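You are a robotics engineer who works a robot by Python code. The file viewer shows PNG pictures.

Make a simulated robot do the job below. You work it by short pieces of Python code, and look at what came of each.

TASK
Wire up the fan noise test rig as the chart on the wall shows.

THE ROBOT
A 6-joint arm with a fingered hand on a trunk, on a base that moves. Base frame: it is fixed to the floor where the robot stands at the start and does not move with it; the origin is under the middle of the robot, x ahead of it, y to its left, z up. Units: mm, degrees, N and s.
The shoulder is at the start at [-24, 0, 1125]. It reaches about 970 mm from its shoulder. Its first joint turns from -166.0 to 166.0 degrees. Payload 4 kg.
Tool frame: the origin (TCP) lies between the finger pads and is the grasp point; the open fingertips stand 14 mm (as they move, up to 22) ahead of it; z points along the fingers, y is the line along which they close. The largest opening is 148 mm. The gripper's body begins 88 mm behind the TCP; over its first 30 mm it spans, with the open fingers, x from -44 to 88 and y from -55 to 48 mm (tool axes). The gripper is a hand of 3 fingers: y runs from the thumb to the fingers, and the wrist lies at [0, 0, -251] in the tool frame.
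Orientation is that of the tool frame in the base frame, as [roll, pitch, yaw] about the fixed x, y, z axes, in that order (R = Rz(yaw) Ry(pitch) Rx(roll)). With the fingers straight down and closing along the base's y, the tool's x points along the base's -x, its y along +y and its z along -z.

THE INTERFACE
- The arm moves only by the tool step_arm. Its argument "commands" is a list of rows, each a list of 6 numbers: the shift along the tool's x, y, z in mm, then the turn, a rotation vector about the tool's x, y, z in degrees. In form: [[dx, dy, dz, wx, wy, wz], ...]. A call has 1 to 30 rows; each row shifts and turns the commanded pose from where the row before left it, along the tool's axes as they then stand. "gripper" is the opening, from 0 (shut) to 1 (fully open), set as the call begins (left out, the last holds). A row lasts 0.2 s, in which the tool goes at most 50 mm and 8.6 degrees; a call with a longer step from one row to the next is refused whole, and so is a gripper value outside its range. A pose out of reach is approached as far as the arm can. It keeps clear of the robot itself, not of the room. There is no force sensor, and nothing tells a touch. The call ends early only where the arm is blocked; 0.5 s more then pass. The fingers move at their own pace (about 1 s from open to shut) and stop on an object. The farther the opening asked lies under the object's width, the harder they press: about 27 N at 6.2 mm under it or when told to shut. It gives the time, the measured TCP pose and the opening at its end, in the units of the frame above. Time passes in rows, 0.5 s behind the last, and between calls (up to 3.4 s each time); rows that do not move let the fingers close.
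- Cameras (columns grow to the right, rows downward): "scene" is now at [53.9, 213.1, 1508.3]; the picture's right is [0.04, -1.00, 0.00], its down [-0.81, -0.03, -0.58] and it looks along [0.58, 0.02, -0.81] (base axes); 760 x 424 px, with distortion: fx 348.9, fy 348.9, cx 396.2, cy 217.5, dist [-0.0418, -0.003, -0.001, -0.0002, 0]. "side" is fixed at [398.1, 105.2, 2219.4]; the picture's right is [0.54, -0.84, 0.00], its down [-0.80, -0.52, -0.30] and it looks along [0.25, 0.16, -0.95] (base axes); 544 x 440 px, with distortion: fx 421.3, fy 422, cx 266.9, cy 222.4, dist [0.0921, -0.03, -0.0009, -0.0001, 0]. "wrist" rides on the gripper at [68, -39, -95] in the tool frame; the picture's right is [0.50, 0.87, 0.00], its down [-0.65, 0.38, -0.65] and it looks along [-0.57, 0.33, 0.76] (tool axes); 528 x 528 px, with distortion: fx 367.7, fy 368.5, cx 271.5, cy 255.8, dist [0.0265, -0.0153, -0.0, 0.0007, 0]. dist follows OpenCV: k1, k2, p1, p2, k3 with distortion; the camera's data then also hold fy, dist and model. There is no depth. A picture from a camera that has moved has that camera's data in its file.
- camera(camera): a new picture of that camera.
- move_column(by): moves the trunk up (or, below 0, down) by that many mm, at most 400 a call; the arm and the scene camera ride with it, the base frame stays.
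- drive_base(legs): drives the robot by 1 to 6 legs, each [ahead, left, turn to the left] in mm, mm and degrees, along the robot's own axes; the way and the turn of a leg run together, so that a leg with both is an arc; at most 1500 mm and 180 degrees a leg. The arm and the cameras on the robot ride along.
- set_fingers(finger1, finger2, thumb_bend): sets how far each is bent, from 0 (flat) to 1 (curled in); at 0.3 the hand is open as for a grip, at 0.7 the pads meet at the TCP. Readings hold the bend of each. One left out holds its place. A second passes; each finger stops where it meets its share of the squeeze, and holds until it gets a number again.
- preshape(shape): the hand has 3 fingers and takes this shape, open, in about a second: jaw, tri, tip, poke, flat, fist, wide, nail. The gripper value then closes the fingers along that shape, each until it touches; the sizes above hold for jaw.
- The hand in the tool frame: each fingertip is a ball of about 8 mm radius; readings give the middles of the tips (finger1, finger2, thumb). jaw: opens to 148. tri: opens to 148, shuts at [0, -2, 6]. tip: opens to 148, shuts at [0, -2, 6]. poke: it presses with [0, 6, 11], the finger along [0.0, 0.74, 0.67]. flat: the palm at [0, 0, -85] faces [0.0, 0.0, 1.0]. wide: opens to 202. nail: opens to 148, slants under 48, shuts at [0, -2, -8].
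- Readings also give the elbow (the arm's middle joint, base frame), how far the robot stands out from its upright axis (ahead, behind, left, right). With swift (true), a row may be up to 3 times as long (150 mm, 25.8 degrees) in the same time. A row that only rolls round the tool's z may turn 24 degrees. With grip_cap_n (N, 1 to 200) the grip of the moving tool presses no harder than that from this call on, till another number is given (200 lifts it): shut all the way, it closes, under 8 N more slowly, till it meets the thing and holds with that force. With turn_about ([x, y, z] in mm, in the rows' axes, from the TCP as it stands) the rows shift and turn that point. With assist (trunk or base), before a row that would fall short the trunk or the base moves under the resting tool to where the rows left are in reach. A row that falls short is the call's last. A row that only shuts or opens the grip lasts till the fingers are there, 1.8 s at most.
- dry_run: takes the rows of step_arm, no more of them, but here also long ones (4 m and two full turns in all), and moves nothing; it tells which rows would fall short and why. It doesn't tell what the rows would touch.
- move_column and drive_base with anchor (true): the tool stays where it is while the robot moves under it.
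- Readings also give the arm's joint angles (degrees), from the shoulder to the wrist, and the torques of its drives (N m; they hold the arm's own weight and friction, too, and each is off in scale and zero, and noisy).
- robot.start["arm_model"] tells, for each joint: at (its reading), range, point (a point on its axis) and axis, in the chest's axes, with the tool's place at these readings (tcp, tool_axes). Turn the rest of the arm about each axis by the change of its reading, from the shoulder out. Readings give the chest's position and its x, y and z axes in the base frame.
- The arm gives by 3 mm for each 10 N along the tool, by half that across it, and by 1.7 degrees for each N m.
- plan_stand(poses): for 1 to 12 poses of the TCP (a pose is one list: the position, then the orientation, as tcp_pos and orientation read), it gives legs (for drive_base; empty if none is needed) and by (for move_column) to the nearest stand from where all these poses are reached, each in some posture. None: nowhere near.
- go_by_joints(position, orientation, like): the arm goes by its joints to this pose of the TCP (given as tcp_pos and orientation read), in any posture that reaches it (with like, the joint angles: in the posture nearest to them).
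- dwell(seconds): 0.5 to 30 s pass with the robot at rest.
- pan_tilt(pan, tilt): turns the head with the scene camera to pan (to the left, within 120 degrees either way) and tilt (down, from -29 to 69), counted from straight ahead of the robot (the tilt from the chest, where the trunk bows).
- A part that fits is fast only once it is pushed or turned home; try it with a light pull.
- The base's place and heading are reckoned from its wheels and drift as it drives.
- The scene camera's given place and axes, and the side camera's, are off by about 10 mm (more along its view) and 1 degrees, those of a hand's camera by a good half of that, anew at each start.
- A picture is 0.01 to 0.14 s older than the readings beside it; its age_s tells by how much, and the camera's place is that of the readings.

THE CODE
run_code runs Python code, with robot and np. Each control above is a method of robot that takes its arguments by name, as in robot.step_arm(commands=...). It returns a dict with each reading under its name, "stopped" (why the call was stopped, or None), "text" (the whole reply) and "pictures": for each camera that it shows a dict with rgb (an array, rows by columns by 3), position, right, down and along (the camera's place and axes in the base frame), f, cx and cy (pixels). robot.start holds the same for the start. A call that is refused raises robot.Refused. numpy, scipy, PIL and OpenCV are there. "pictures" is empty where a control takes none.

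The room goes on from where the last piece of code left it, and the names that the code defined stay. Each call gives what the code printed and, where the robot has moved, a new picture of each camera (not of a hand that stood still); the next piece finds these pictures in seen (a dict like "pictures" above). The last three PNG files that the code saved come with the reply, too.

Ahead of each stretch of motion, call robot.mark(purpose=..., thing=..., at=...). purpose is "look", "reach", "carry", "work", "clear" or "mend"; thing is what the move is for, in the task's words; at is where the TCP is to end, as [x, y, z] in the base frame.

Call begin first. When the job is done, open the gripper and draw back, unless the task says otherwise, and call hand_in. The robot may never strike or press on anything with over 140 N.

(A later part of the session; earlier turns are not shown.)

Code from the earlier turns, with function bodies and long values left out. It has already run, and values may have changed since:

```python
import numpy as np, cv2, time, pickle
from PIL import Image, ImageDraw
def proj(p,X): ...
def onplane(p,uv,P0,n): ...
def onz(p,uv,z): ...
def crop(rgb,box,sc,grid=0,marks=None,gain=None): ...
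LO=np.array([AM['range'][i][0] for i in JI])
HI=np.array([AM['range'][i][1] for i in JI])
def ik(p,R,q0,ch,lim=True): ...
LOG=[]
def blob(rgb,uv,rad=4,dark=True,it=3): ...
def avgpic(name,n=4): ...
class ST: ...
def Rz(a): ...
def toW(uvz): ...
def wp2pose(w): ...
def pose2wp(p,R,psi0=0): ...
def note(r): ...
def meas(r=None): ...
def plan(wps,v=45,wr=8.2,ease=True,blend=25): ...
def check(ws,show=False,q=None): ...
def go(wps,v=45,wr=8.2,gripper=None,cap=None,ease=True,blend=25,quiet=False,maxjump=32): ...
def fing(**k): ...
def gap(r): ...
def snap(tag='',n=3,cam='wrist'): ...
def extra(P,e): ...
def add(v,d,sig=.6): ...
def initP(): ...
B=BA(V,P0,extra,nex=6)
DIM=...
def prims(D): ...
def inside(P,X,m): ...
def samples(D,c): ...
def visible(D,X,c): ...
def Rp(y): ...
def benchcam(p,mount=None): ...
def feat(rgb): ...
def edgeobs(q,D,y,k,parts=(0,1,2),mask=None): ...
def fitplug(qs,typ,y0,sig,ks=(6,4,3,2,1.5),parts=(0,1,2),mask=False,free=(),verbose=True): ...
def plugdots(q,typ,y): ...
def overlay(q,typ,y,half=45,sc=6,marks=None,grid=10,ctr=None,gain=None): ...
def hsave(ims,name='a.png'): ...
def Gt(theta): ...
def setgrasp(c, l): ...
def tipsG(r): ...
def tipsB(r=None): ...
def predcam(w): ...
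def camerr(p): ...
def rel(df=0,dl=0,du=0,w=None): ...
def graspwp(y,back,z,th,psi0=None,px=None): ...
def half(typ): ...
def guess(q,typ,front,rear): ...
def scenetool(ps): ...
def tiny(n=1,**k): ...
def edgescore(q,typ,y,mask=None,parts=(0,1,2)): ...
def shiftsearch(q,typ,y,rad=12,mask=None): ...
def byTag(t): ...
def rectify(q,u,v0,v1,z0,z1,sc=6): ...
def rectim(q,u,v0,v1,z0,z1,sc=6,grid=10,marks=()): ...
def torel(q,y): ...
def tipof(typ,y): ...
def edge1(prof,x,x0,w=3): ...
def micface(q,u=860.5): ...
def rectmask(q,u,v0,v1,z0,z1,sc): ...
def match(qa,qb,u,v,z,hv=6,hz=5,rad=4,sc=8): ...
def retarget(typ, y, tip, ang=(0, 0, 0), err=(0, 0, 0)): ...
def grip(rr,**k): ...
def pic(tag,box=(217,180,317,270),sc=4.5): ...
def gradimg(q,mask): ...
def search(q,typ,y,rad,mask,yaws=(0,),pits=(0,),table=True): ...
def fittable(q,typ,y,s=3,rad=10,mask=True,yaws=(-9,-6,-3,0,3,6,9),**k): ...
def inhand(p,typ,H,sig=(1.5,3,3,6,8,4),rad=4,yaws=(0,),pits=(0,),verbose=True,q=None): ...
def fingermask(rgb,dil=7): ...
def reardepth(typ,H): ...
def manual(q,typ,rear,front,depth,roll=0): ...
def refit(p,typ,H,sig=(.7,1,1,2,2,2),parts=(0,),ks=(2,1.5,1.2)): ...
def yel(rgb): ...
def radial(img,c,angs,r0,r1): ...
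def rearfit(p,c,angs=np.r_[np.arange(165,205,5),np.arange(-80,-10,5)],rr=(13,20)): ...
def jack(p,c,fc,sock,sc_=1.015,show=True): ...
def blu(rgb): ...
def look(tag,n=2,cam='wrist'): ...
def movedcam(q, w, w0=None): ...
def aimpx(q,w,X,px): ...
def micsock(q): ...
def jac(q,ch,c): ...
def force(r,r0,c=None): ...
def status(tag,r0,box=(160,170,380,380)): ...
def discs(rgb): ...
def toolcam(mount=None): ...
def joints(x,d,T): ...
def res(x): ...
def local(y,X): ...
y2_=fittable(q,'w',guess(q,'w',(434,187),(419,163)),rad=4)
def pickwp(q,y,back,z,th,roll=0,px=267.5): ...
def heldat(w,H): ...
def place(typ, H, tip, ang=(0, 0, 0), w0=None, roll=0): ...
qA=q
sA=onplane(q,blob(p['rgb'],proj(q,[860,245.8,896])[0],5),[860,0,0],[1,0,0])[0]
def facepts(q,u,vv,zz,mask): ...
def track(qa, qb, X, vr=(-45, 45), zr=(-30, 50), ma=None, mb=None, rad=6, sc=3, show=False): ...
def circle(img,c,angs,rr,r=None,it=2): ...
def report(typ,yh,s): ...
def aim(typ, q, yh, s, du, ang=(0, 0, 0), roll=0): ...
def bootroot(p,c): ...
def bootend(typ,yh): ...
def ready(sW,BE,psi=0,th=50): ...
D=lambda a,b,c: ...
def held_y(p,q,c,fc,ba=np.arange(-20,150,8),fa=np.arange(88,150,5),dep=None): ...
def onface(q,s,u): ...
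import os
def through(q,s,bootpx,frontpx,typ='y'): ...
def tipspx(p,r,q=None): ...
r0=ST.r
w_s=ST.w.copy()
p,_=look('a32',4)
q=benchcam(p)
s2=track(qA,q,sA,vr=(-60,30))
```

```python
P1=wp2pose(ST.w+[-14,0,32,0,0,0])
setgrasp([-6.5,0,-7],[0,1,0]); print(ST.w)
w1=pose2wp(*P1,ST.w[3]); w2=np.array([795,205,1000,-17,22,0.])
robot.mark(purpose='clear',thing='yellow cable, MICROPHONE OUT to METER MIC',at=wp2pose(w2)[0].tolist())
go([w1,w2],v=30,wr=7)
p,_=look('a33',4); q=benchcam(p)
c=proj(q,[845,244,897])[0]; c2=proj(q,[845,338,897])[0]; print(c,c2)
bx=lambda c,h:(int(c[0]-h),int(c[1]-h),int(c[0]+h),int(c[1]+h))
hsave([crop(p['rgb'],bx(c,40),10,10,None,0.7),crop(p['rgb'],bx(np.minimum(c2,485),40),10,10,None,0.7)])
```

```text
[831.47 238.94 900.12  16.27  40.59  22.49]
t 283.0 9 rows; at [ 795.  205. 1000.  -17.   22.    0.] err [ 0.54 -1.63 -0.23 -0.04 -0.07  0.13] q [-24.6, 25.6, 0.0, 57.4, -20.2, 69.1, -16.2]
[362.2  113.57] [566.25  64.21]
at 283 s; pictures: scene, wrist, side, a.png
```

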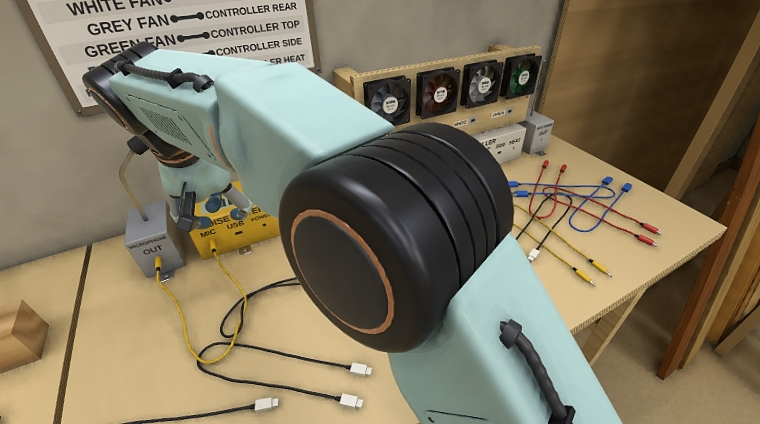

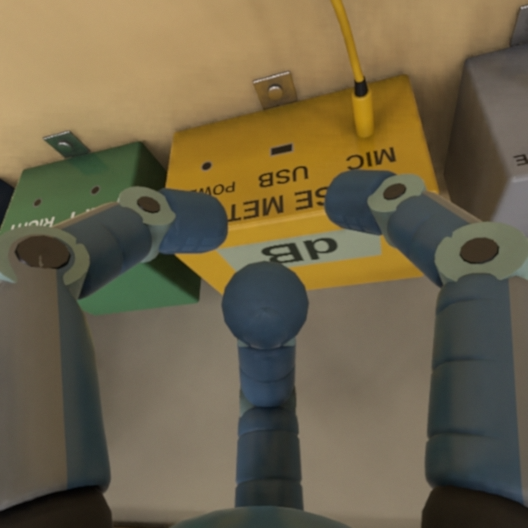

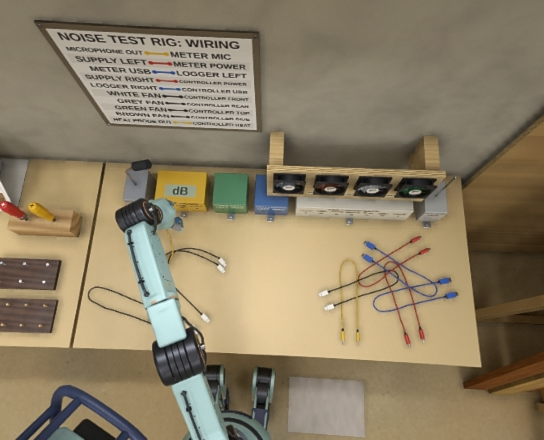

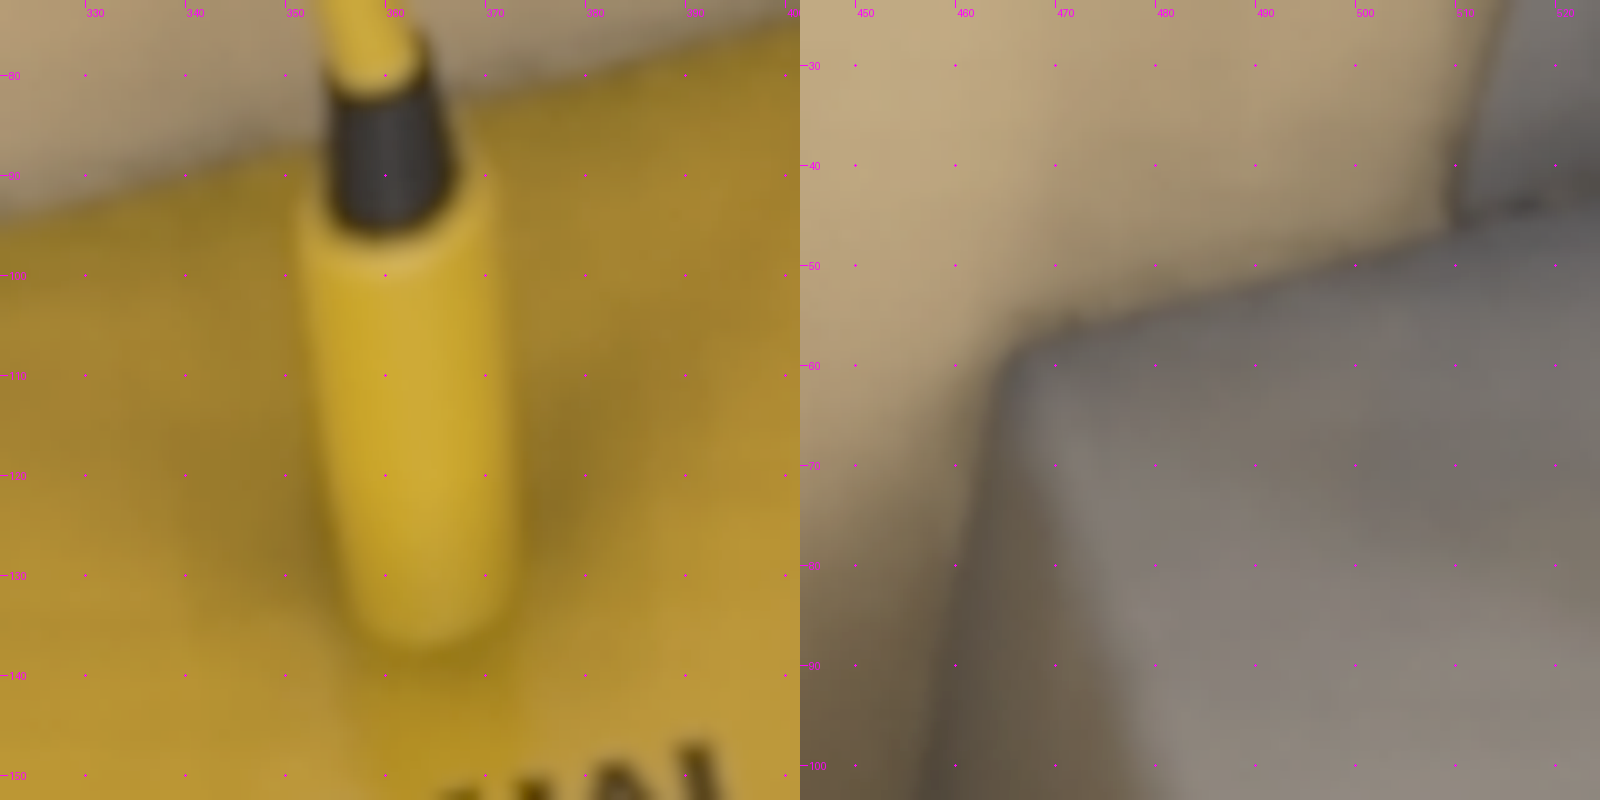

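```python
N=np.array([1.,0,0])
a=blob(p['rgb'],(281.5,149.5),(13,8)); b=blob(p['rgb'],(206.5,165.5),6); print(a,b)
A=onplane(q,[a,b],np.array([860.,0,0]),N); print(A); sm=2*A[0]-A[1]; print('mic pred',sm,proj(q,sm),proj(q,sm-[28.8,0,0]),proj(q,sm-[2,0,0]))
yy=np.r_[sm,0,0,0]; overlay(q,'y',yy,40,10).save('a.png')
# reach survey
ch0=ST.ch
def reach(bv,bu,ws,q0=(0,25,0,80,0,30,0)):
    d=toW([bu-180,bv-15,0]); ch=(np.array(ch0[0])+d,ch0[1]); out=[]
    for w in ws:
        best=1e9
        for qs in ([0,25,0,80,0,30,0],[0,25,0,80,60,30,-90],[0,25,0,80,-60,30,90],[0,25,0,80,0,80,160],[0,25,0,80,0,80,-160]):
            qq,e=ik(*wp2pose(np.r_[w,0]),np.array(qs,float),ch)
            if e<best: best=e;qb=qq
        out.append((round(best,1),round(qb[3])))
    return out
ws=[(845,194,905,0,35),(845,194,905,-15,35),(845,144,905,-15,35),(840,-519,905,0,35),(838,-624,905,0,35),(838,-624,905,-15,35),(870,-516,995,0,55),(870,-152,995,0,55),(760,-445,868,55,35),(780,-575,868,-55,35),(648,-652,868,-80,35),(490,-526,868,-168,35),(496,-337,868,180,35)]
for bv in (-130,-180,-230): print(bv,reach(bv,180,ws))
```

```text
[281.31 149.12] [206.18 165.61]
[[860.   194.38 894.5 ]
 [860.   143.53 894.07]]
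mic pred [860.   245.24 894.93] [[366.14 130.26]] [[361.96  89.37]] [[365.88 127.73]]
-130 [(np.float64(0.0), 57), (np.float64(0.0), 48), (np.float64(0.0), 59), (np.float64(0.0), 42), (np.float64(23.9), 12), (np.float64(12.1), 12), (np.float64(0.0), 52), (np.float64(0.0), 91), (np.float64(0.0), 45), (np.float64(0.0), 61), (np.float64(0.0), 72), (np.float64(0.0), 76), (np.float64(0.0), 96)]
-180 [(np.float64(0.0), 45), (np.float64(0.0), 28), (np.float64(0.0), 48), (np.float64(0.0), 56), (np.float64(3.7), 12), (np.float64(0.0), 32), (np.float64(0.0), 63), (np.float64(0.0), 91), (np.float64(0.0), 59), (np.float64(0.0), 69), (np.float64(0.0), 81), (np.float64(0.0), 85), (np.float64(0.0), 100)]
-230 [(np.float64(0.0), 21), (np.float64(14.0), 12), (np.float64(0.0), 28), (np.float64(0.0), 65), (np.float64(0.0), 41), (np.float64(0.0), 50), (np.float64(0.0), 71), (np.float64(0.0), 89), (np.float64(0.0), 68), (np.float64(0.0), 76), (np.float64(0.0), 88), (np.float64(0.0), 91), (np.float64(0.0), 103)]
at 283 s; pictures: a.png
```

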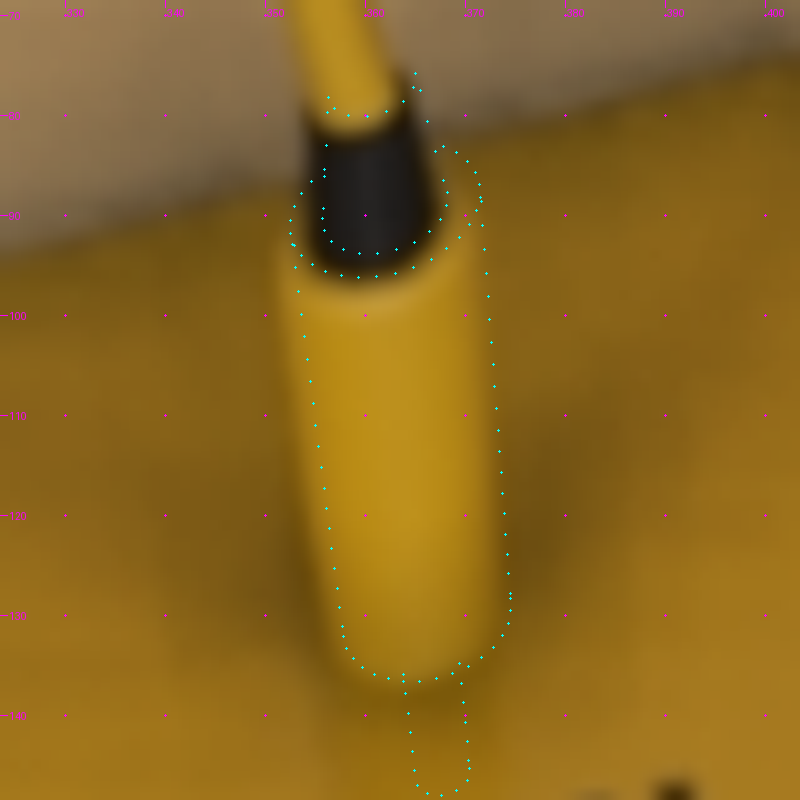

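```python
pd=avgpic('side',4); qd=benchcam(pd,B['mount']['side'])
print(onz(qd,[(289,377),(365,381),(364,437),(288,432)],0))
print(onz(qd,[(264,368),(213,367)],150))
crop(pd['rgb'],(150,330,544,440),4,20).save('a.png')
print(ST.r['stands out'])
```

```text
[[ 305.73 -214.19    0.  ]
 [ 301.83 -584.63    0.  ]
 [  61.23 -567.14    0.  ]
 [  67.84 -212.23    0.  ]]
[[346.46 -91.   150.  ]
 [344.34 144.31 150.  ]]
[648.0, 317.0, 362.0, 260.0]
at 283 s; pictures: a.png
```

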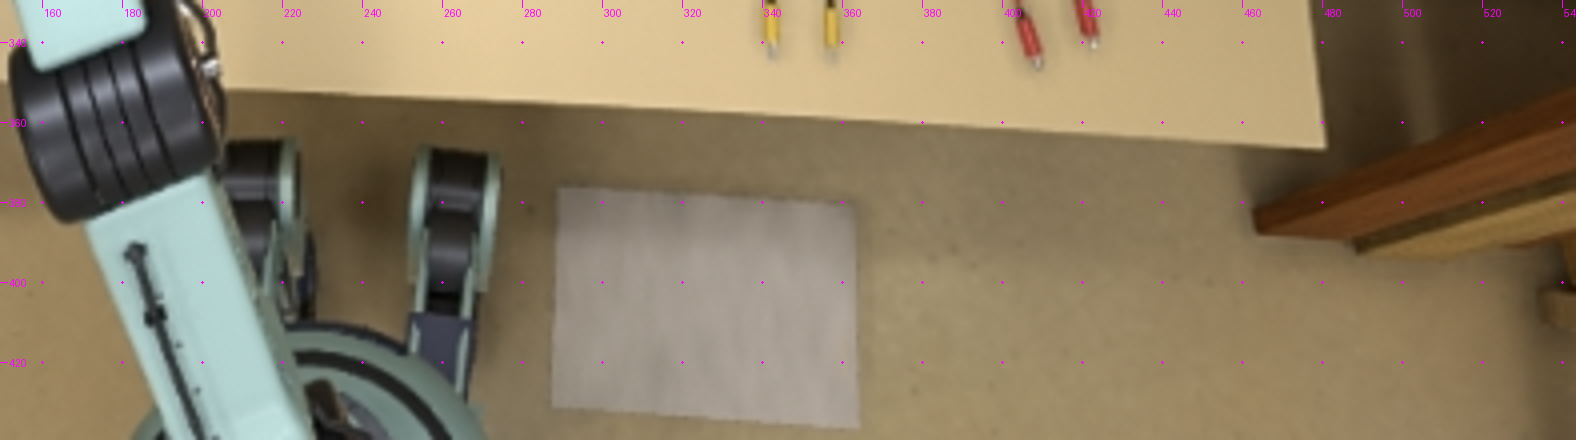

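```python
p0=robot.start['pictures']['side']['rgb']
hsave([crop(p0,(200,330,400,440),4,20),crop(pd['rgb'],(200,330,400,440),4,20)])
```

```text
at 283 s; pictures: a.png
```

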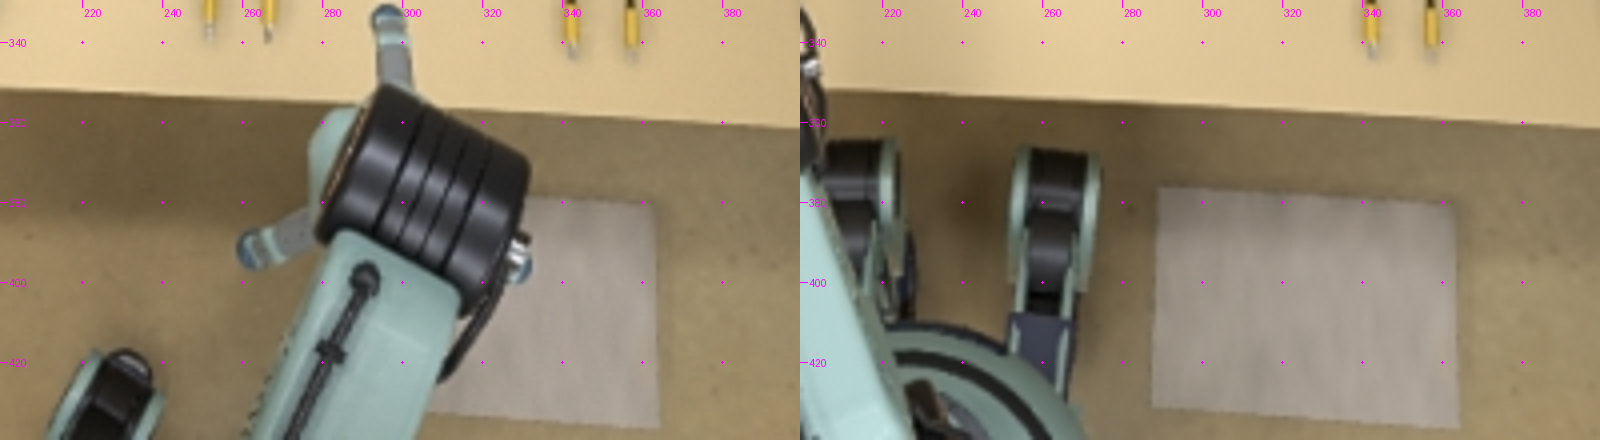

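```python
wb=ST.w.copy(); pB,RB=ST.p.copy(),ST.R.copy(); xy0=np.array(ST.r['robot x, y, heading'])
robot.mark(purpose='reach',thing='red cable in the right-hand pile',at=toW([795,5,1000]).tolist())
r=robot.drive_base(legs=[[3,-200,0]]); print(r['text']); note(r)
xy1=np.array(r['robot x, y, heading'])
dR=Rz(xy1[2]-xy0[2]); ST.p=dR@(pB-np.r_[xy0[:2],0])+np.r_[xy1[:2],0]; ST.R=dR@RB; ST.w=pose2wp(ST.p,ST.R,ST.w[3]); ST.stand=2
print(ST.w,meas(r)-ST.w)
p,_=look('b0',4); ps=avgpic('scene',4); pd=avgpic('side',4)
Image.fromarray(ps['rgb']).resize((1520,848),Image.LANCZOS).save('s.png')
crop(pd['rgb'],(310,220,480,360),9,10).save('d.png')
```

```text
time: 285.4
tcp_pos: [690.7, 410.3, 996.1]
orientation: [168.4, 18.9, 161.7]
width: 34.3
shape: fingers
bend: [0.57, 1.0, 0.57]
fingertips: [[27.8, 16.8, 5.9], [16.7, -10.2, -46.1], [-0.4, -24.8, -2.4]]
joint angles: [-24.6, 25.6, 0.0, 57.4, -20.2, 69.0, -16.2]
joint torques: [-1.4, -20.62, 0.85, -8.14, -0.18, -0.36, -0.03]
elbow: [389.6, 109.6, 1219.0]
trunk travel left (down, up): [-96.0, 221.0]
robot x, y, heading: [250.1, -66.9, 29.3]
stands out: [648.0, 317.0, 363.0, 260.0]
chest position: [194.1, -95.0, 951.0]
chest axes: [[0.8505, 0.4788, -0.2177], [-0.4906, 0.8714, -0.0004], [0.1895, 0.1072, 0.976]]
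head pan, tilt: [-28.0, 39.9]
[ 796.37   -1.11 1000.    -17.5    22.      0.  ] [-1.27  2.69  0.15  0.39  0.06  0.16]
at 285 s; pictures: scene, wrist, side, s.png, d.png
```

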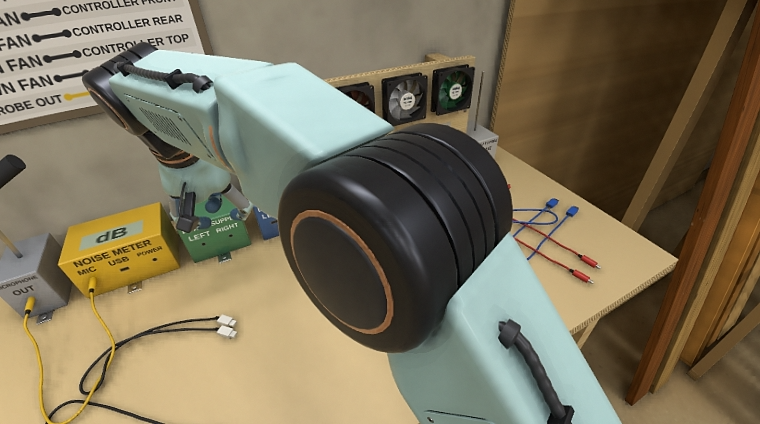

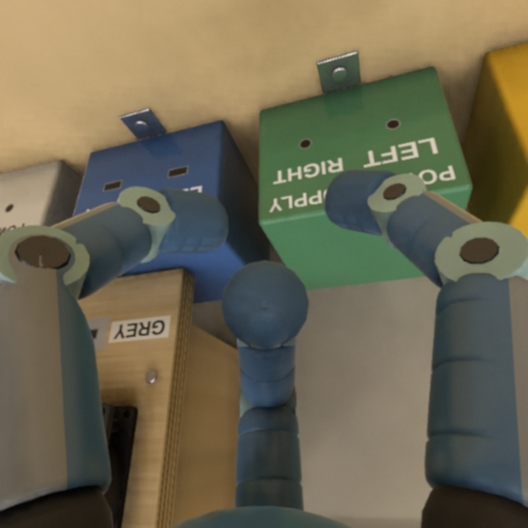

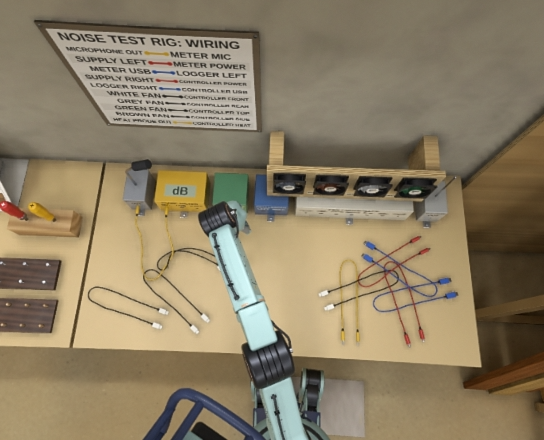

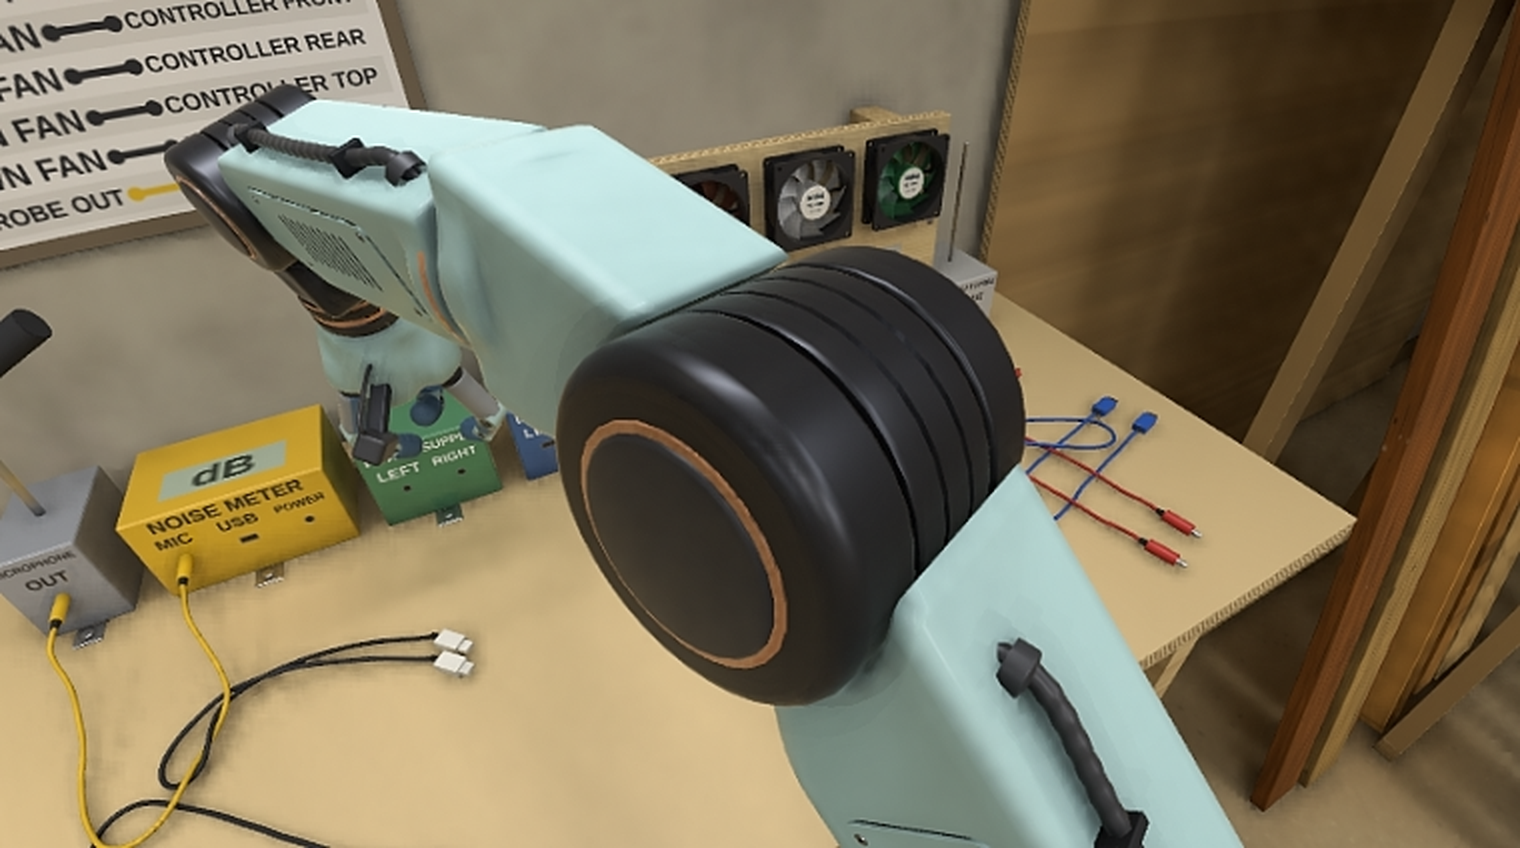

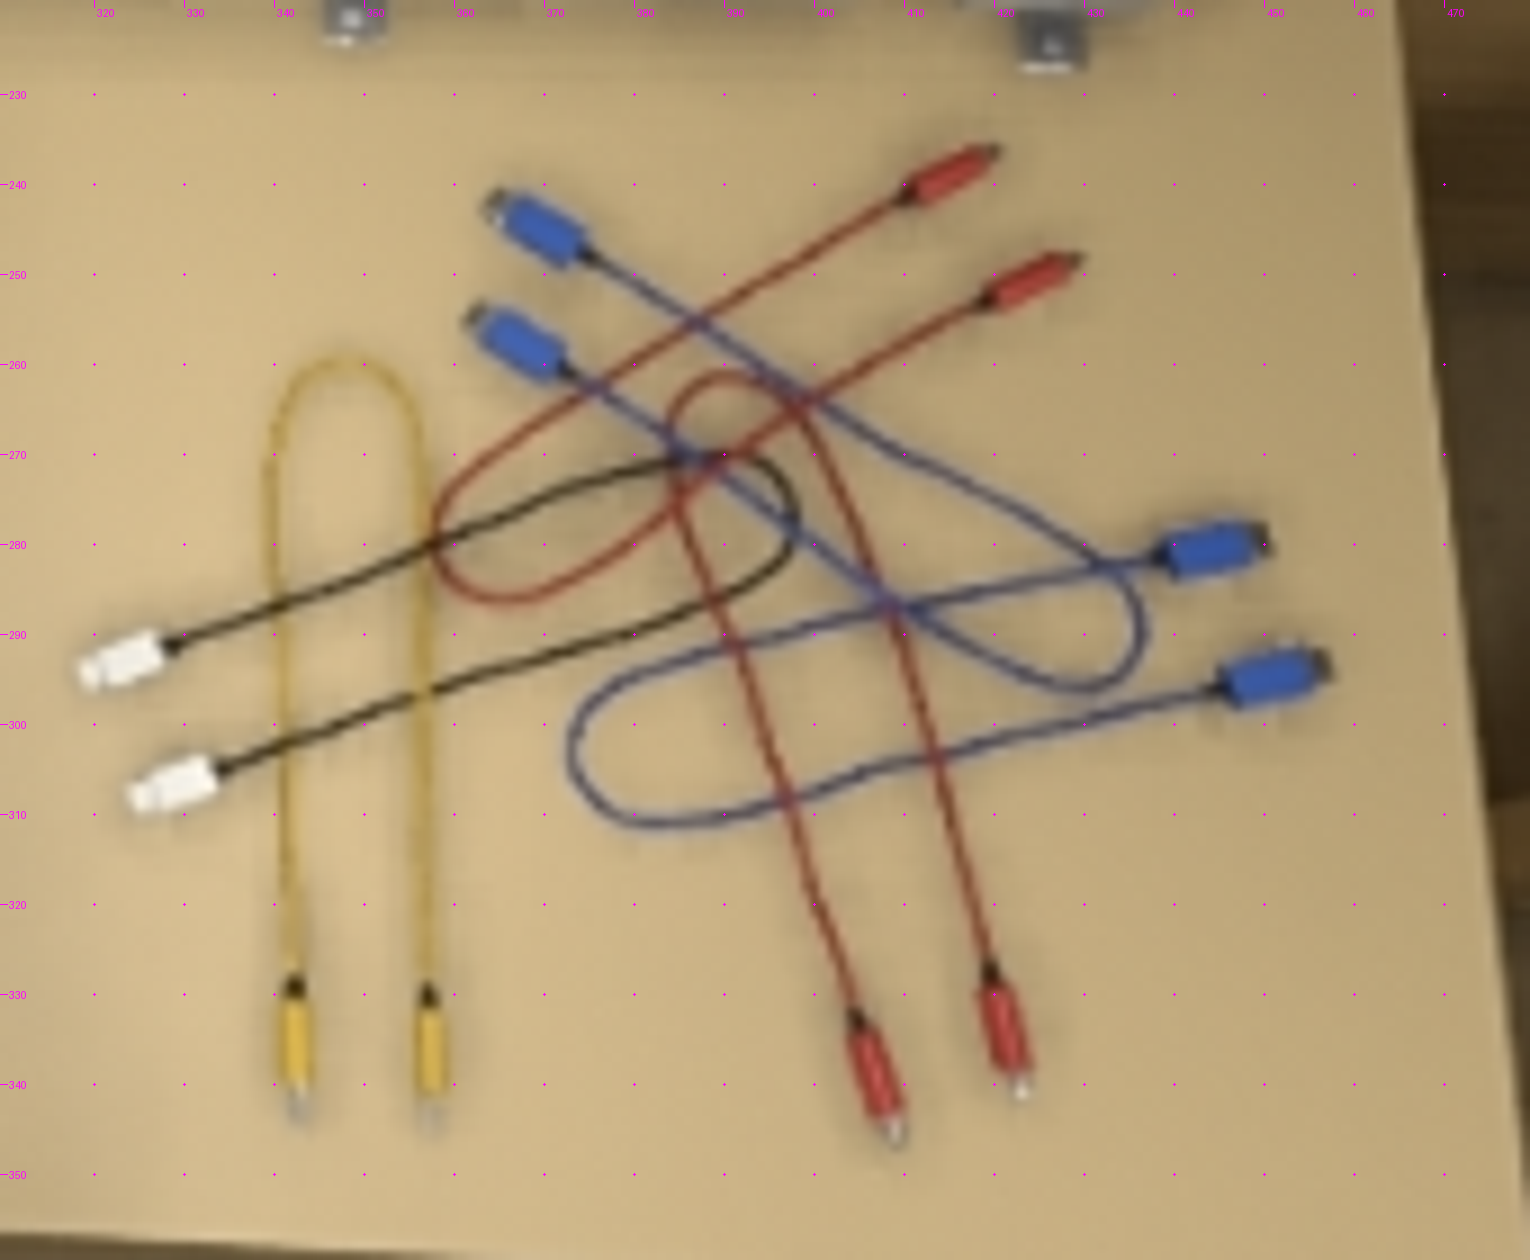

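```python
q=benchcam(p); print(camerr(p))
pts={'s_l':((393,124),7),'s_r':((305,144),7),'l_l':((178,172),(13,7)),'l_r':((112,186),(11,6)),'c_pow':((9.5,208),6)}
for k,(uv,rad) in pts.items():
    b=blob(p['rgb'],uv,rad); print(k,b,onz(q,[b],895.0)[0], onplane(q,[b],np.array([859.,0,0]),N)[0])
print('tabs',onz(q,[(339,73),(142,125)],860.5))
pa=byTag('a33'); print(type(pa), pa.keys() if hasattr(pa,'keys') else '')
print([ (l.get('tag'),[k for k in l if k in('scene','side','pics')]) for l in LOG[:12]], LOG[0].keys())
print(sorted(os.listdir('pics'))[:10],len(os.listdir('pics')))
```

```text
[-0.29  3.48  0.03]
s_l [392.59 123.81] [857.69  57.38 895.  ] [859.    57.55 893.74]
s_r [304.88 143.35] [857.13   7.1  895.  ] [859.     6.77 893.2 ]
l_l [177.4  171.33] [856.24 -78.5  895.  ] [859.   -80.43 892.32]
l_r [112.33 185.43] [ 855.73 -128.79  895.  ] [ 859.   -132.08  891.82]
c_pow [  8.99 207.69] [ 854.78 -219.75  895.  ] [ 859.   -226.38  890.87]
tabs [[ 843.36   32.42  860.5 ]
 [ 842.08 -101.48  860.5 ]]
<class 'dict'> dict_keys(['tag', 'r', 'pics', 'w', 'cmd', 'stand'])
[('start', ['pics']), ('low', ['pics']), ('drove', ['pics']), ('nail', ['pics']), ('cal1', ['pics']), ('cal2', ['pics']), ('cal3', ['pics']), ('cal4', ['pics']), ('pre1', ['pics']), ('pre2', ['pics']), ('pre3', ['pics']), ('grip1', ['pics'])] dict_keys(['tag', 'r', 'pics'])
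['000_scene.json', '000_scene.png', '000_side.json', '000_side.png', '000_wrist.json', '000_wrist.png', '001_scene.json', '001_scene.png', '001_side.json', '001_side.png'] 1496
at 285 s; pictures: none, as the robot has not moved
```

```python
import glob,json
fs=sorted(glob.glob('pics/*_scene.png'),key=os.path.getmtime); print(len(fs),fs[-24:])
ims=[np.array(Image.open(f).convert('RGB')).astype(float) for f in fs[-60:]]
ref=None
sel=[i for i,im in enumerate(ims) if (im[160:290,495:670,1]>im[160:290,495:670,0]+10).mean()<0.01 and im[228,650,0]>im[228,650,1]+60]
print(sel)
av=np.mean([ims[i] for i in sel[-10:]],0).astype(np.uint8)
crop(av,(490,150,675,295),9,0).save('a.png')
```

```text
155 ['pics/616_scene.png', 'pics/480_scene.png', 'pics/064_scene.png', 'pics/413_scene.png', 'pics/397_scene.png', 'pics/268_scene.png', 'pics/664_scene.png', 'pics/314_scene.png', 'pics/553_scene.png', 'pics/608_scene.png', 'pics/196_scene.png', 'pics/168_scene.png', 'pics/701_scene.png', 'pics/146_scene.png', 'pics/635_scene.png', 'pics/170_scene.png', 'pics/711_scene.png', 'pics/136_scene.png', 'pics/532_scene.png', 'pics/035_scene.png', 'pics/043_scene.png', 'pics/502_scene.png', 'pics/636_scene.png', 'pics/445_scene.png']
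[7, 16, 21, 40, 41, 43, 50, 58]
at 285 s; pictures: a.png
```

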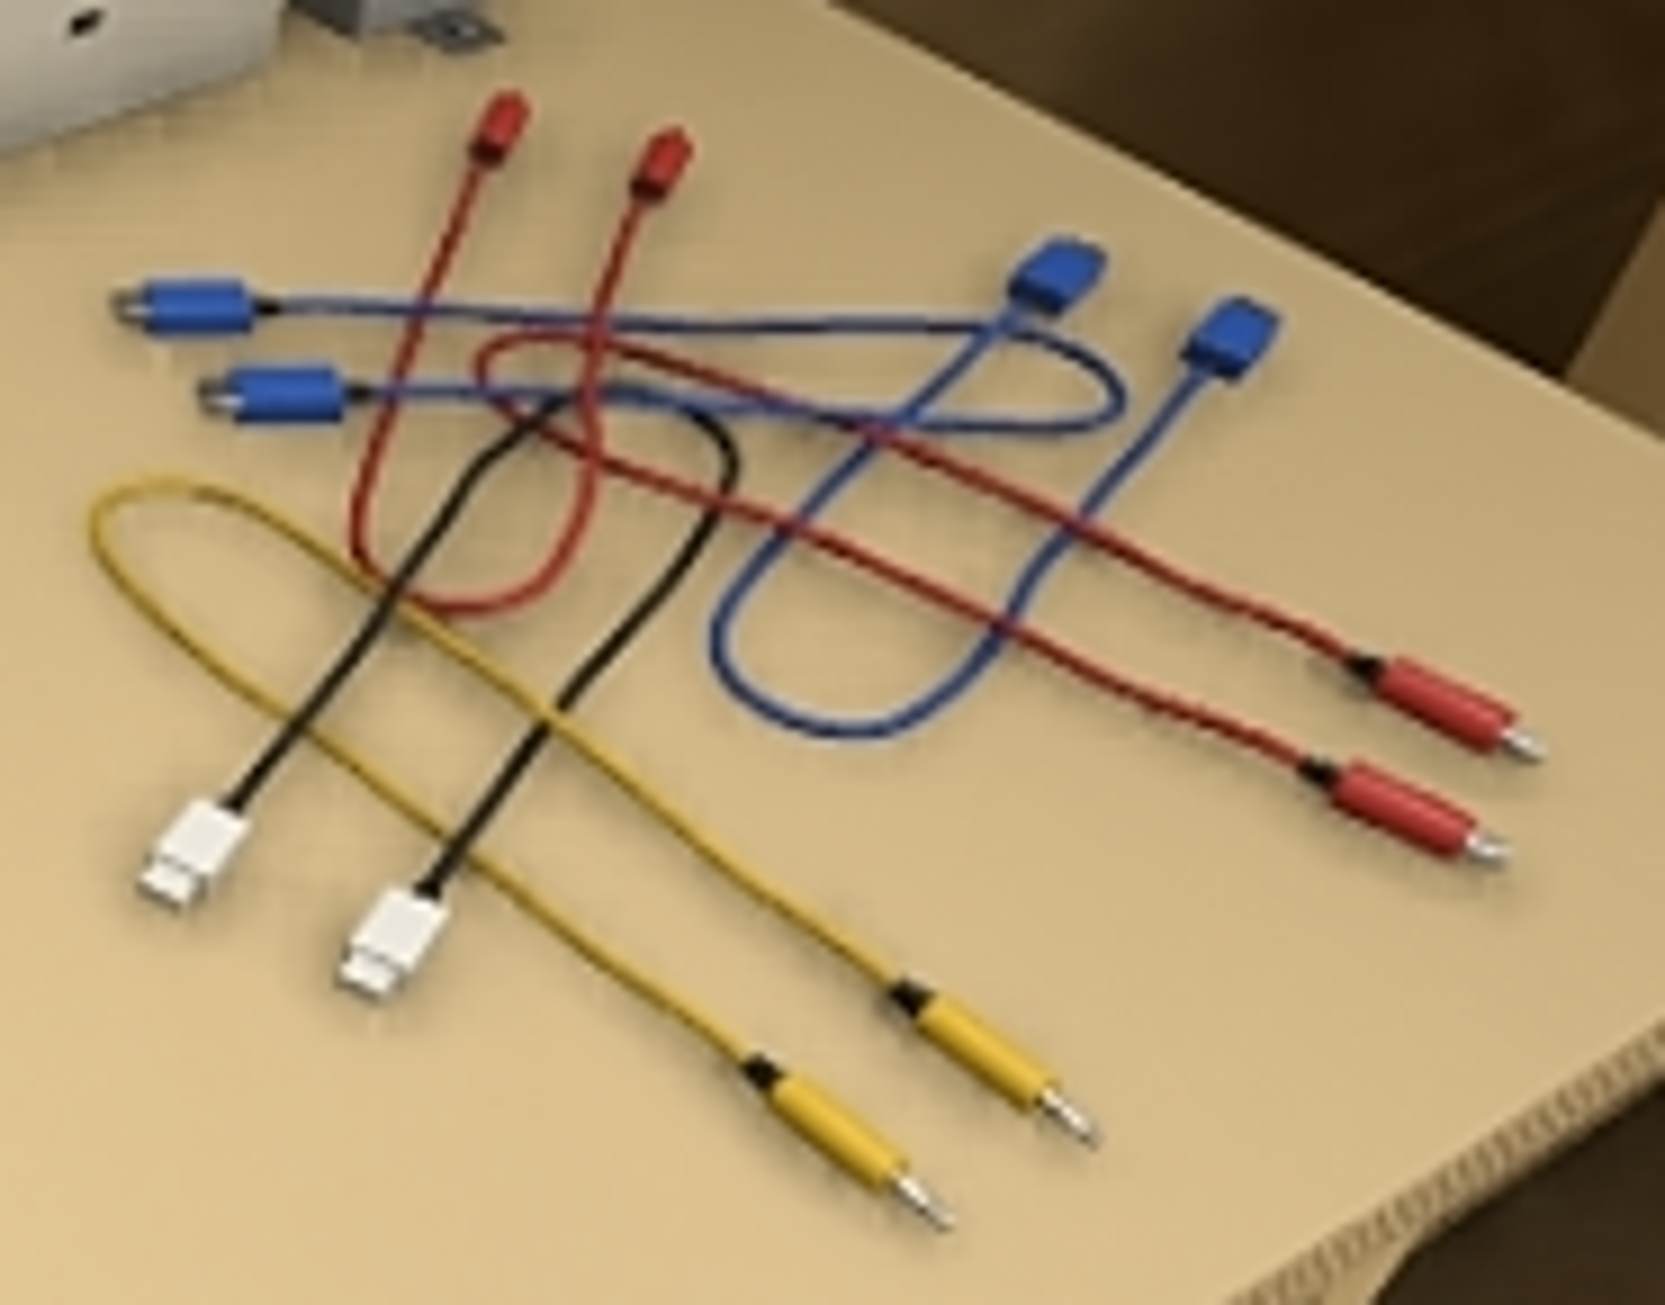

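```python
qd=benchcam(pd,B['mount']['side'])
print('tabs via side',onz(qd,[(348.5,221.5),(426.3,224.5)],860))
yb=guess(qd,'b',(363.3,255.0),(371.2,260.0)); print(yb)
yb2=guess(qd,'b',(366,242.7),(373.8,247.4)); print(yb2)
hsave([overlay(qd,'b',yb,20,16),overlay(qd,'b',yb2,20,16)])
setgrasp([-8.3,0,6],[0,1,0])
wh=rel(-22,0,0,graspwp(yb,18,915,35)); print(wh)
ws=plan([[760,-120,1010,-5,25,0],wh],v=48); c=check(ws); print(len(ws),c[:2],c[2][-1])
```

```text
tabs via side [[ 838.05 -366.06  860.  ]
 [ 835.22 -623.69  860.  ]]
[ 722.28 -412.38  861.6    57.49    0.      0.  ]
[ 764.54 -422.76  861.6    58.52    0.      0.  ]
[ 700.79 -446.12  915.     57.49   35.      0.  ]
12 (np.float64(1.5660974209872466e-11), np.float64(22.296248563448316)) [  40.46   30.83    0.     67.92   43.22   81.48 -169.64]
at 285 s; pictures: a.png
```

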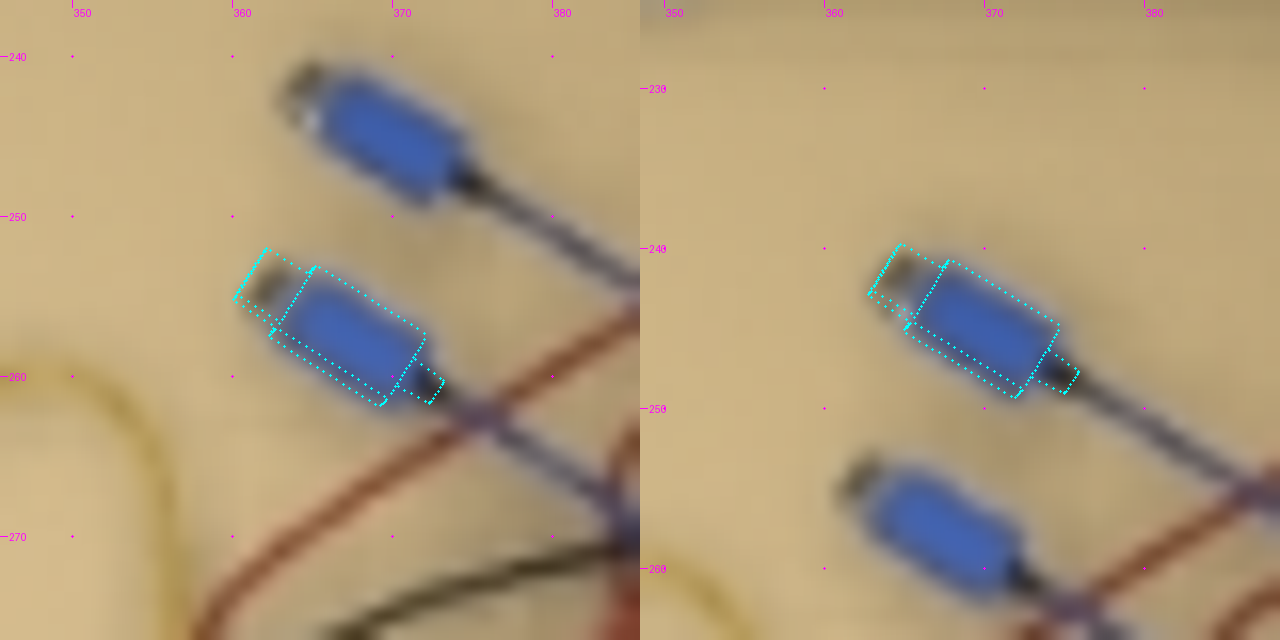

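```python
print(LO,HI)
def solve(w,q0=None):
    ws=plan([w],v=30); c=check(ws); return c[0],c[1],c[2][-1]
for nm,y_ in (('b1a',yb),('b1b',yb2)):
    for th in (33,38,43):
        print(nm,th,solve(graspwp(y_,18,866,th)))
PL={'r1a':guess(qd,'r',(419.3,237),(411,241)),'r1b':guess(qd,'r',(428,248.7),(420,252.5)),'b2a':guess(qd,'b',(448.7,279.7),(439.3,281.2)),'b2b':guess(qd,'b',(455.6,294),(446,295.7)),
 'r2a':guess(qd,'r',(408.3,343.7),(405.2,334)),'r2b':guess(qd,'r',(422.5,339),(420,329)),'y2a':guess(qd,'y',(342.4,341),(342.3,330.5)),'y2b':guess(qd,'y',(357.5,341.5),(357.2,331.5)),
 'wDa':guess(qd,'w',(321,293.6),(327.6,291.6)),'wDb':guess(qd,'w',(326.5,307.5),(333.2,305.3))}
for k,y_ in PL.items():
    for psi0 in ((-170,170) if abs(y_[3])>100 else (0,)):
        print(k,y_[:4],solve(graspwp(y_,18,866,35,psi0=psi0)))
```

```text
[-164.  -84.    2. -164. -115. -172.] [164. 118. 147. 164. 115. 172.]
b1a 33 (np.float64(2.1653799090154094e-10), np.float64(14.431190839773478), array([  36.95,   32.09,    0.  ,   72.44,   42.31,   74.22, -170.66]))
b1a 38 (np.float64(5.296101174314432), np.float64(15.899675408177515), array([  38.28,   33.69,    0.  ,   71.45,   46.19,   76.86, -172.  ]))
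b1a 43 (np.float64(13.229034978694024), np.float64(17.62527200977371), array([  39.38,   35.78,    0.  ,   69.47,   49.49,   80.13, -172.  ]))
b1b 33 (np.float64(5.462824636343708e-12), np.float64(13.869087521560985), array([  35.3 ,   39.88,    0.  ,   57.4 ,   41.01,   79.1 , -165.28]))
b1b 38 (np.float64(1.2046464849660882e-12), np.float64(15.211042202984402), array([  36.86,   40.89,    0.  ,   57.93,   46.05,   80.49, -168.36]))
b1b 43 (np.float64(4.3874000058456996e-12), np.float64(16.778375793558524), array([  38.27,   42.11,    0.  ,   58.32,   50.9 ,   82.16, -171.23]))
r1a [ 788.85 -593.84  863.1   -62.43] (np.float64(2.1136788147072455e-12), np.float64(4.014126966394322), array([ 25.9 ,  34.61,   0.  ,  66.34, -22.76,  41.2 ,  -9.24]))
r1b [ 750.26 -619.3   863.1   -62.88] (np.float64(1.6847794729724369e-12), np.float64(4.434501078826493), array([ 29.81,  31.24,   0.  ,  73.34, -21.19,  36.6 , -12.12]))
b2a [ 651.24 -675.21  861.6   -78.68] (np.float64(1.1220982313081459e-11), np.float64(5.215170673121804), array([ 36.61,  27.83,   0.  ,  81.  , -26.26,  37.44,   0.76]))
b2b [ 606.51 -691.44  861.6   -77.72] (np.float64(1.799753626574696e-11), np.float64(5.57863251946781), array([ 41.18,  24.46,   0.  ,  88.1 , -24.05,  31.78,  -4.47]))
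r2a [ 451.48 -534.25  863.1  -165.91] (np.float64(5.557917913691415e-12), np.float64(7.411841818895331), array([ 35.51,  23.86,   0.  ,  87.86, -19.76,  81.38,  75.27]))
r2a [ 451.48 -534.25  863.1  -165.91] (np.float64(226.16366631696656), np.float64(101.72556463554365), array([  53.  ,   16.5 ,    0.  ,   98.12, -164.  ,  -66.81, -133.12]))
r2b [ 467.5  -578.25  863.1  -170.61] (np.float64(2.1243980768575583e-11), np.float64(7.048235271219439), array([ 38.97,  31.6 ,   0.  ,  74.65, -18.5 ,  87.41,  74.03]))
r2b [ 467.5  -578.25  863.1  -170.61] (np.float64(231.9085825706085), np.float64(111.08423761035478), array([  54.57,   25.28,    0.  ,   84.05, -164.  ,  -75.49, -127.46]))
y2a [ 450.85 -334.82  862.3   178.82] (np.float64(3.232390581674016e-11), np.float64(9.472176616034876), array([ 18.88,  13.25,   0.  , 103.42,  -7.23,  84.67, 102.94]))
y2a [ 450.85 -334.82  862.3   178.82] (np.float64(206.83721855437392), np.float64(15.669010249016765), array([  -6.09,   -0.63,    0.  ,  142.39,  -55.43,   46.09, -172.  ]))
y2b [ 450.4  -381.02  862.3   179.35] (np.float64(2.6734878682467923e-11), np.float64(9.258832257391443), array([ 24.07,  15.68,   0.  , 100.  ,  -9.37,  84.88,  97.76]))
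y2b [ 450.4  -381.02  862.3   179.35] (np.float64(212.50078074326478), np.float64(16.748715526618213), array([   7.55,   -0.21,    0.  ,  146.54,  -73.43,   33.42, -172.  ]))
wDa [ 592.36 -271.22  861.6   108.49] (np.float64(4.878106522480586e-11), np.float64(8.656574154000769), array([ 26.37,  22.21,   0.  ,  89.09,  28.64,  85.87, 153.52]))
wDa [ 592.36 -271.22  861.6   108.49] (np.float64(98.37012351693303), np.float64(18.278698572861003), array([  17.12,   20.81,    0.  ,   84.87,   17.44,   84.68, -172.  ]))
wDb [ 549.35 -288.23  861.6   109.62] (np.float64(4.5311529005672495e-11), np.float64(8.997232594876152), array([ 30.19,  18.73,   0.  ,  95.79,  26.96,  84.99, 148.02]))
wDb [ 549.35 -288.23  861.6   109.62] (np.float64(112.13385684309962), np.float64(18.018664585607866), array([  18.01,   15.02,    0.  ,   94.2 ,   13.5 ,   80.43, -172.  ]))
at 285 s; pictures: none, as the robot has not moved
```

```python
wh=rel(-22,0,0,graspwp(yb,18,912,34)); wh[3]=55
robot.mark(purpose='reach',thing='blue cable: first plug',at=wp2pose(graspwp(yb,18,866,34))[0].tolist())
r=robot.preshape(shape='jaw'); note(r); print(r['time'],tipsG(r).ravel())
go([[755,-120,1005,-5,25,0],wh],v=48,gripper=(2*17.5-16)/148,cap=200)
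print(tipsG(ST.r).ravel())
fing(finger2=1.0,finger1=0.585)
p,_=look('b1',3); q=benchcam(p); print(camerr(p))
overlay(q,'b',yb,70,7).save('a.png')
```

```text
286.3 [-40.84  69.07   7.2   75.9    0.06   8.   -40.95 -70.93   6.  ]
t 289.2 12 rows; at [ 700.79 -446.12  912.     55.     34.      0.  ] err [-0.88  1.64 -0.02  0.4   0.14 -0.03] q [40.0, 29.5, 0.0, 70.2, 42.9, 79.0, -168.1]
[ -5.76  10.83   4.5   12.59   0.81   3.9   -8.44 -14.41   4.8 ]
bend [0.58, 0.99, 0.35] tips [-15.09  25.46   5.8  -21.07  -0.89 -44.    -8.42 -15.58   6.1 ] gap 25.6 
[ 1.71  3.77 -0.34]
at 291 s; pictures: scene, wrist, side, a.png
```

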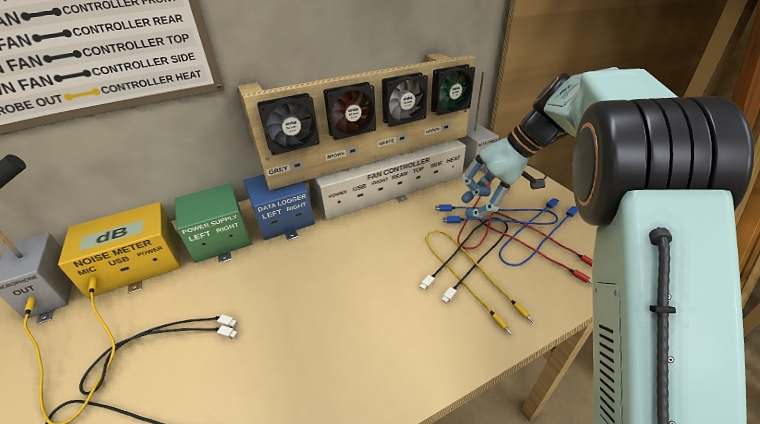

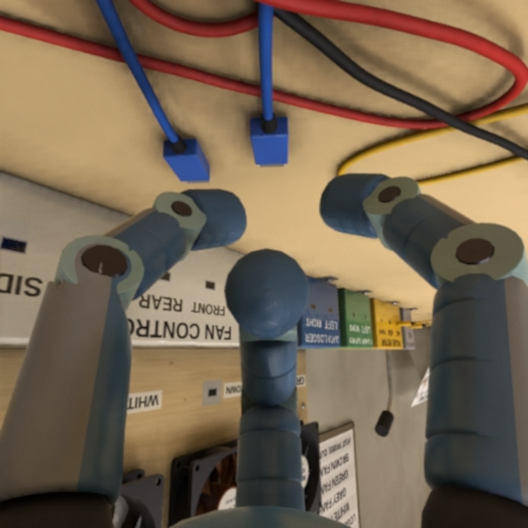

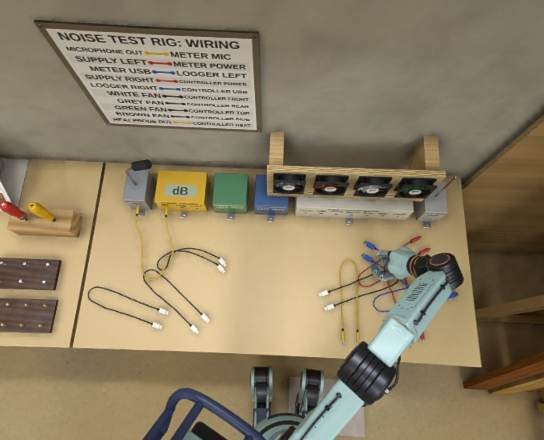

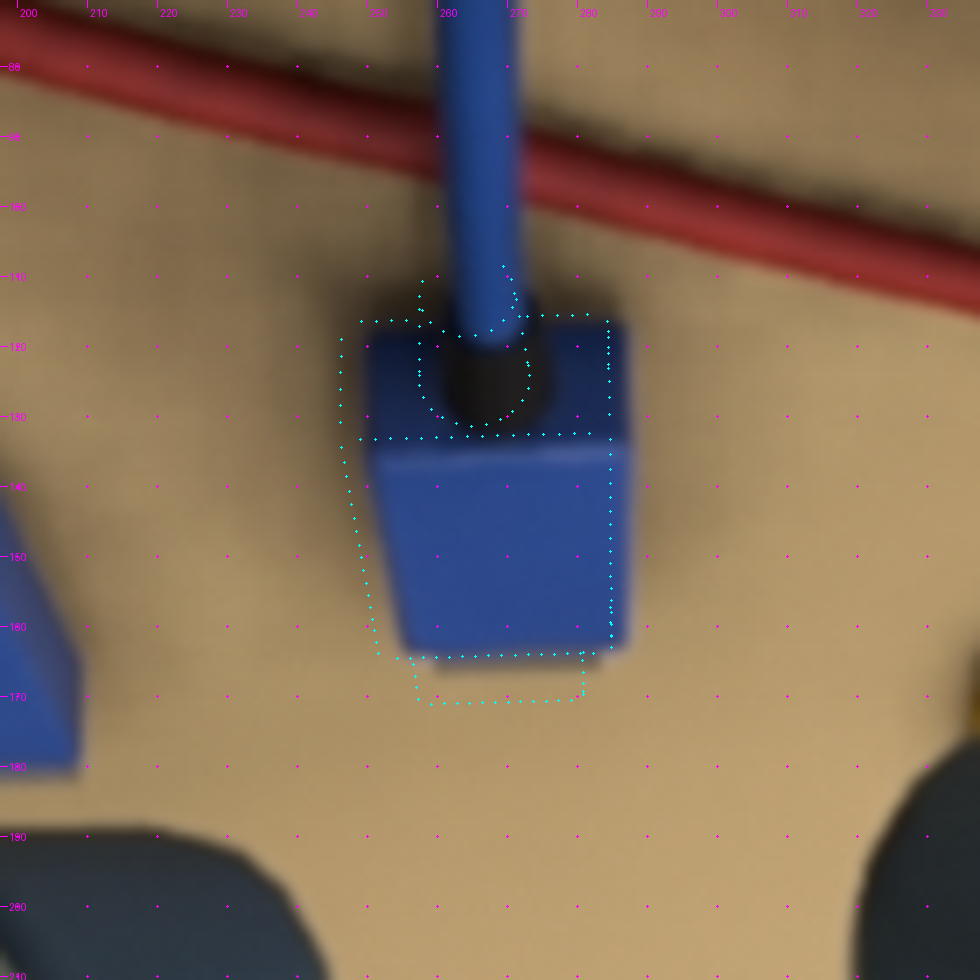

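```python
DIM['b'].update(L=26,W=15.5,H=8,Lp=7.5,Wp=12,Hp=4.5)
for it in range(2):
    y2_=fittable(q,'b',yb2 if it==0 else y2_,rad=10 if it==0 else 0,free=('L','W','H','Lp')); 
    y1_=fittable(q,'b',yb if it==0 else y1_,rad=10 if it==0 else 0,free=('L','W','H','Lp','Wp'))
D0=dict(DIM['b']); DIM['b']=dict(fitplug.D)
hsave([overlay(q,'b',y1_,40,10,gain=.6),overlay(q,'b',y2_,40,10,gain=.6)])
```

```text
fit b [ 763.95 -420.33  861.63   60.1     0.04   -0.29] +- [0.62 0.65 0.35 0.78 0.4  0.98] n [140] med 0.23 {'L': 26.42, 'W': 15.55, 'H': 7.94, 'Lp': 3.62}
fit b [ 720.91 -411.79  861.62   57.78   -0.02   -0.5 ] +- [0.51 0.65 0.35 0.8  0.39 1.19] n [115] med 0.20 {'L': 24.87, 'W': 15.75, 'H': 8.4, 'Lp': 7.37, 'Wp': 15.12}
fit b [ 763.96 -420.25  861.61   60.27    0.05   -0.33] +- [0.62 0.65 0.34 0.78 0.41 1.03] n [141] med 0.22 {'L': 26.43, 'W': 15.56, 'H': 7.9, 'Lp': 3.56}
fit b [ 720.91 -411.77  861.62   57.81   -0.01   -0.48] +- [0.47 0.64 0.34 0.65 0.39 1.14] n [119] med 0.18 {'L': 24.88, 'W': 15.74, 'H': 8.38, 'Lp': 7.49, 'Wp': 11.69}
at 291 s; pictures: a.png
```

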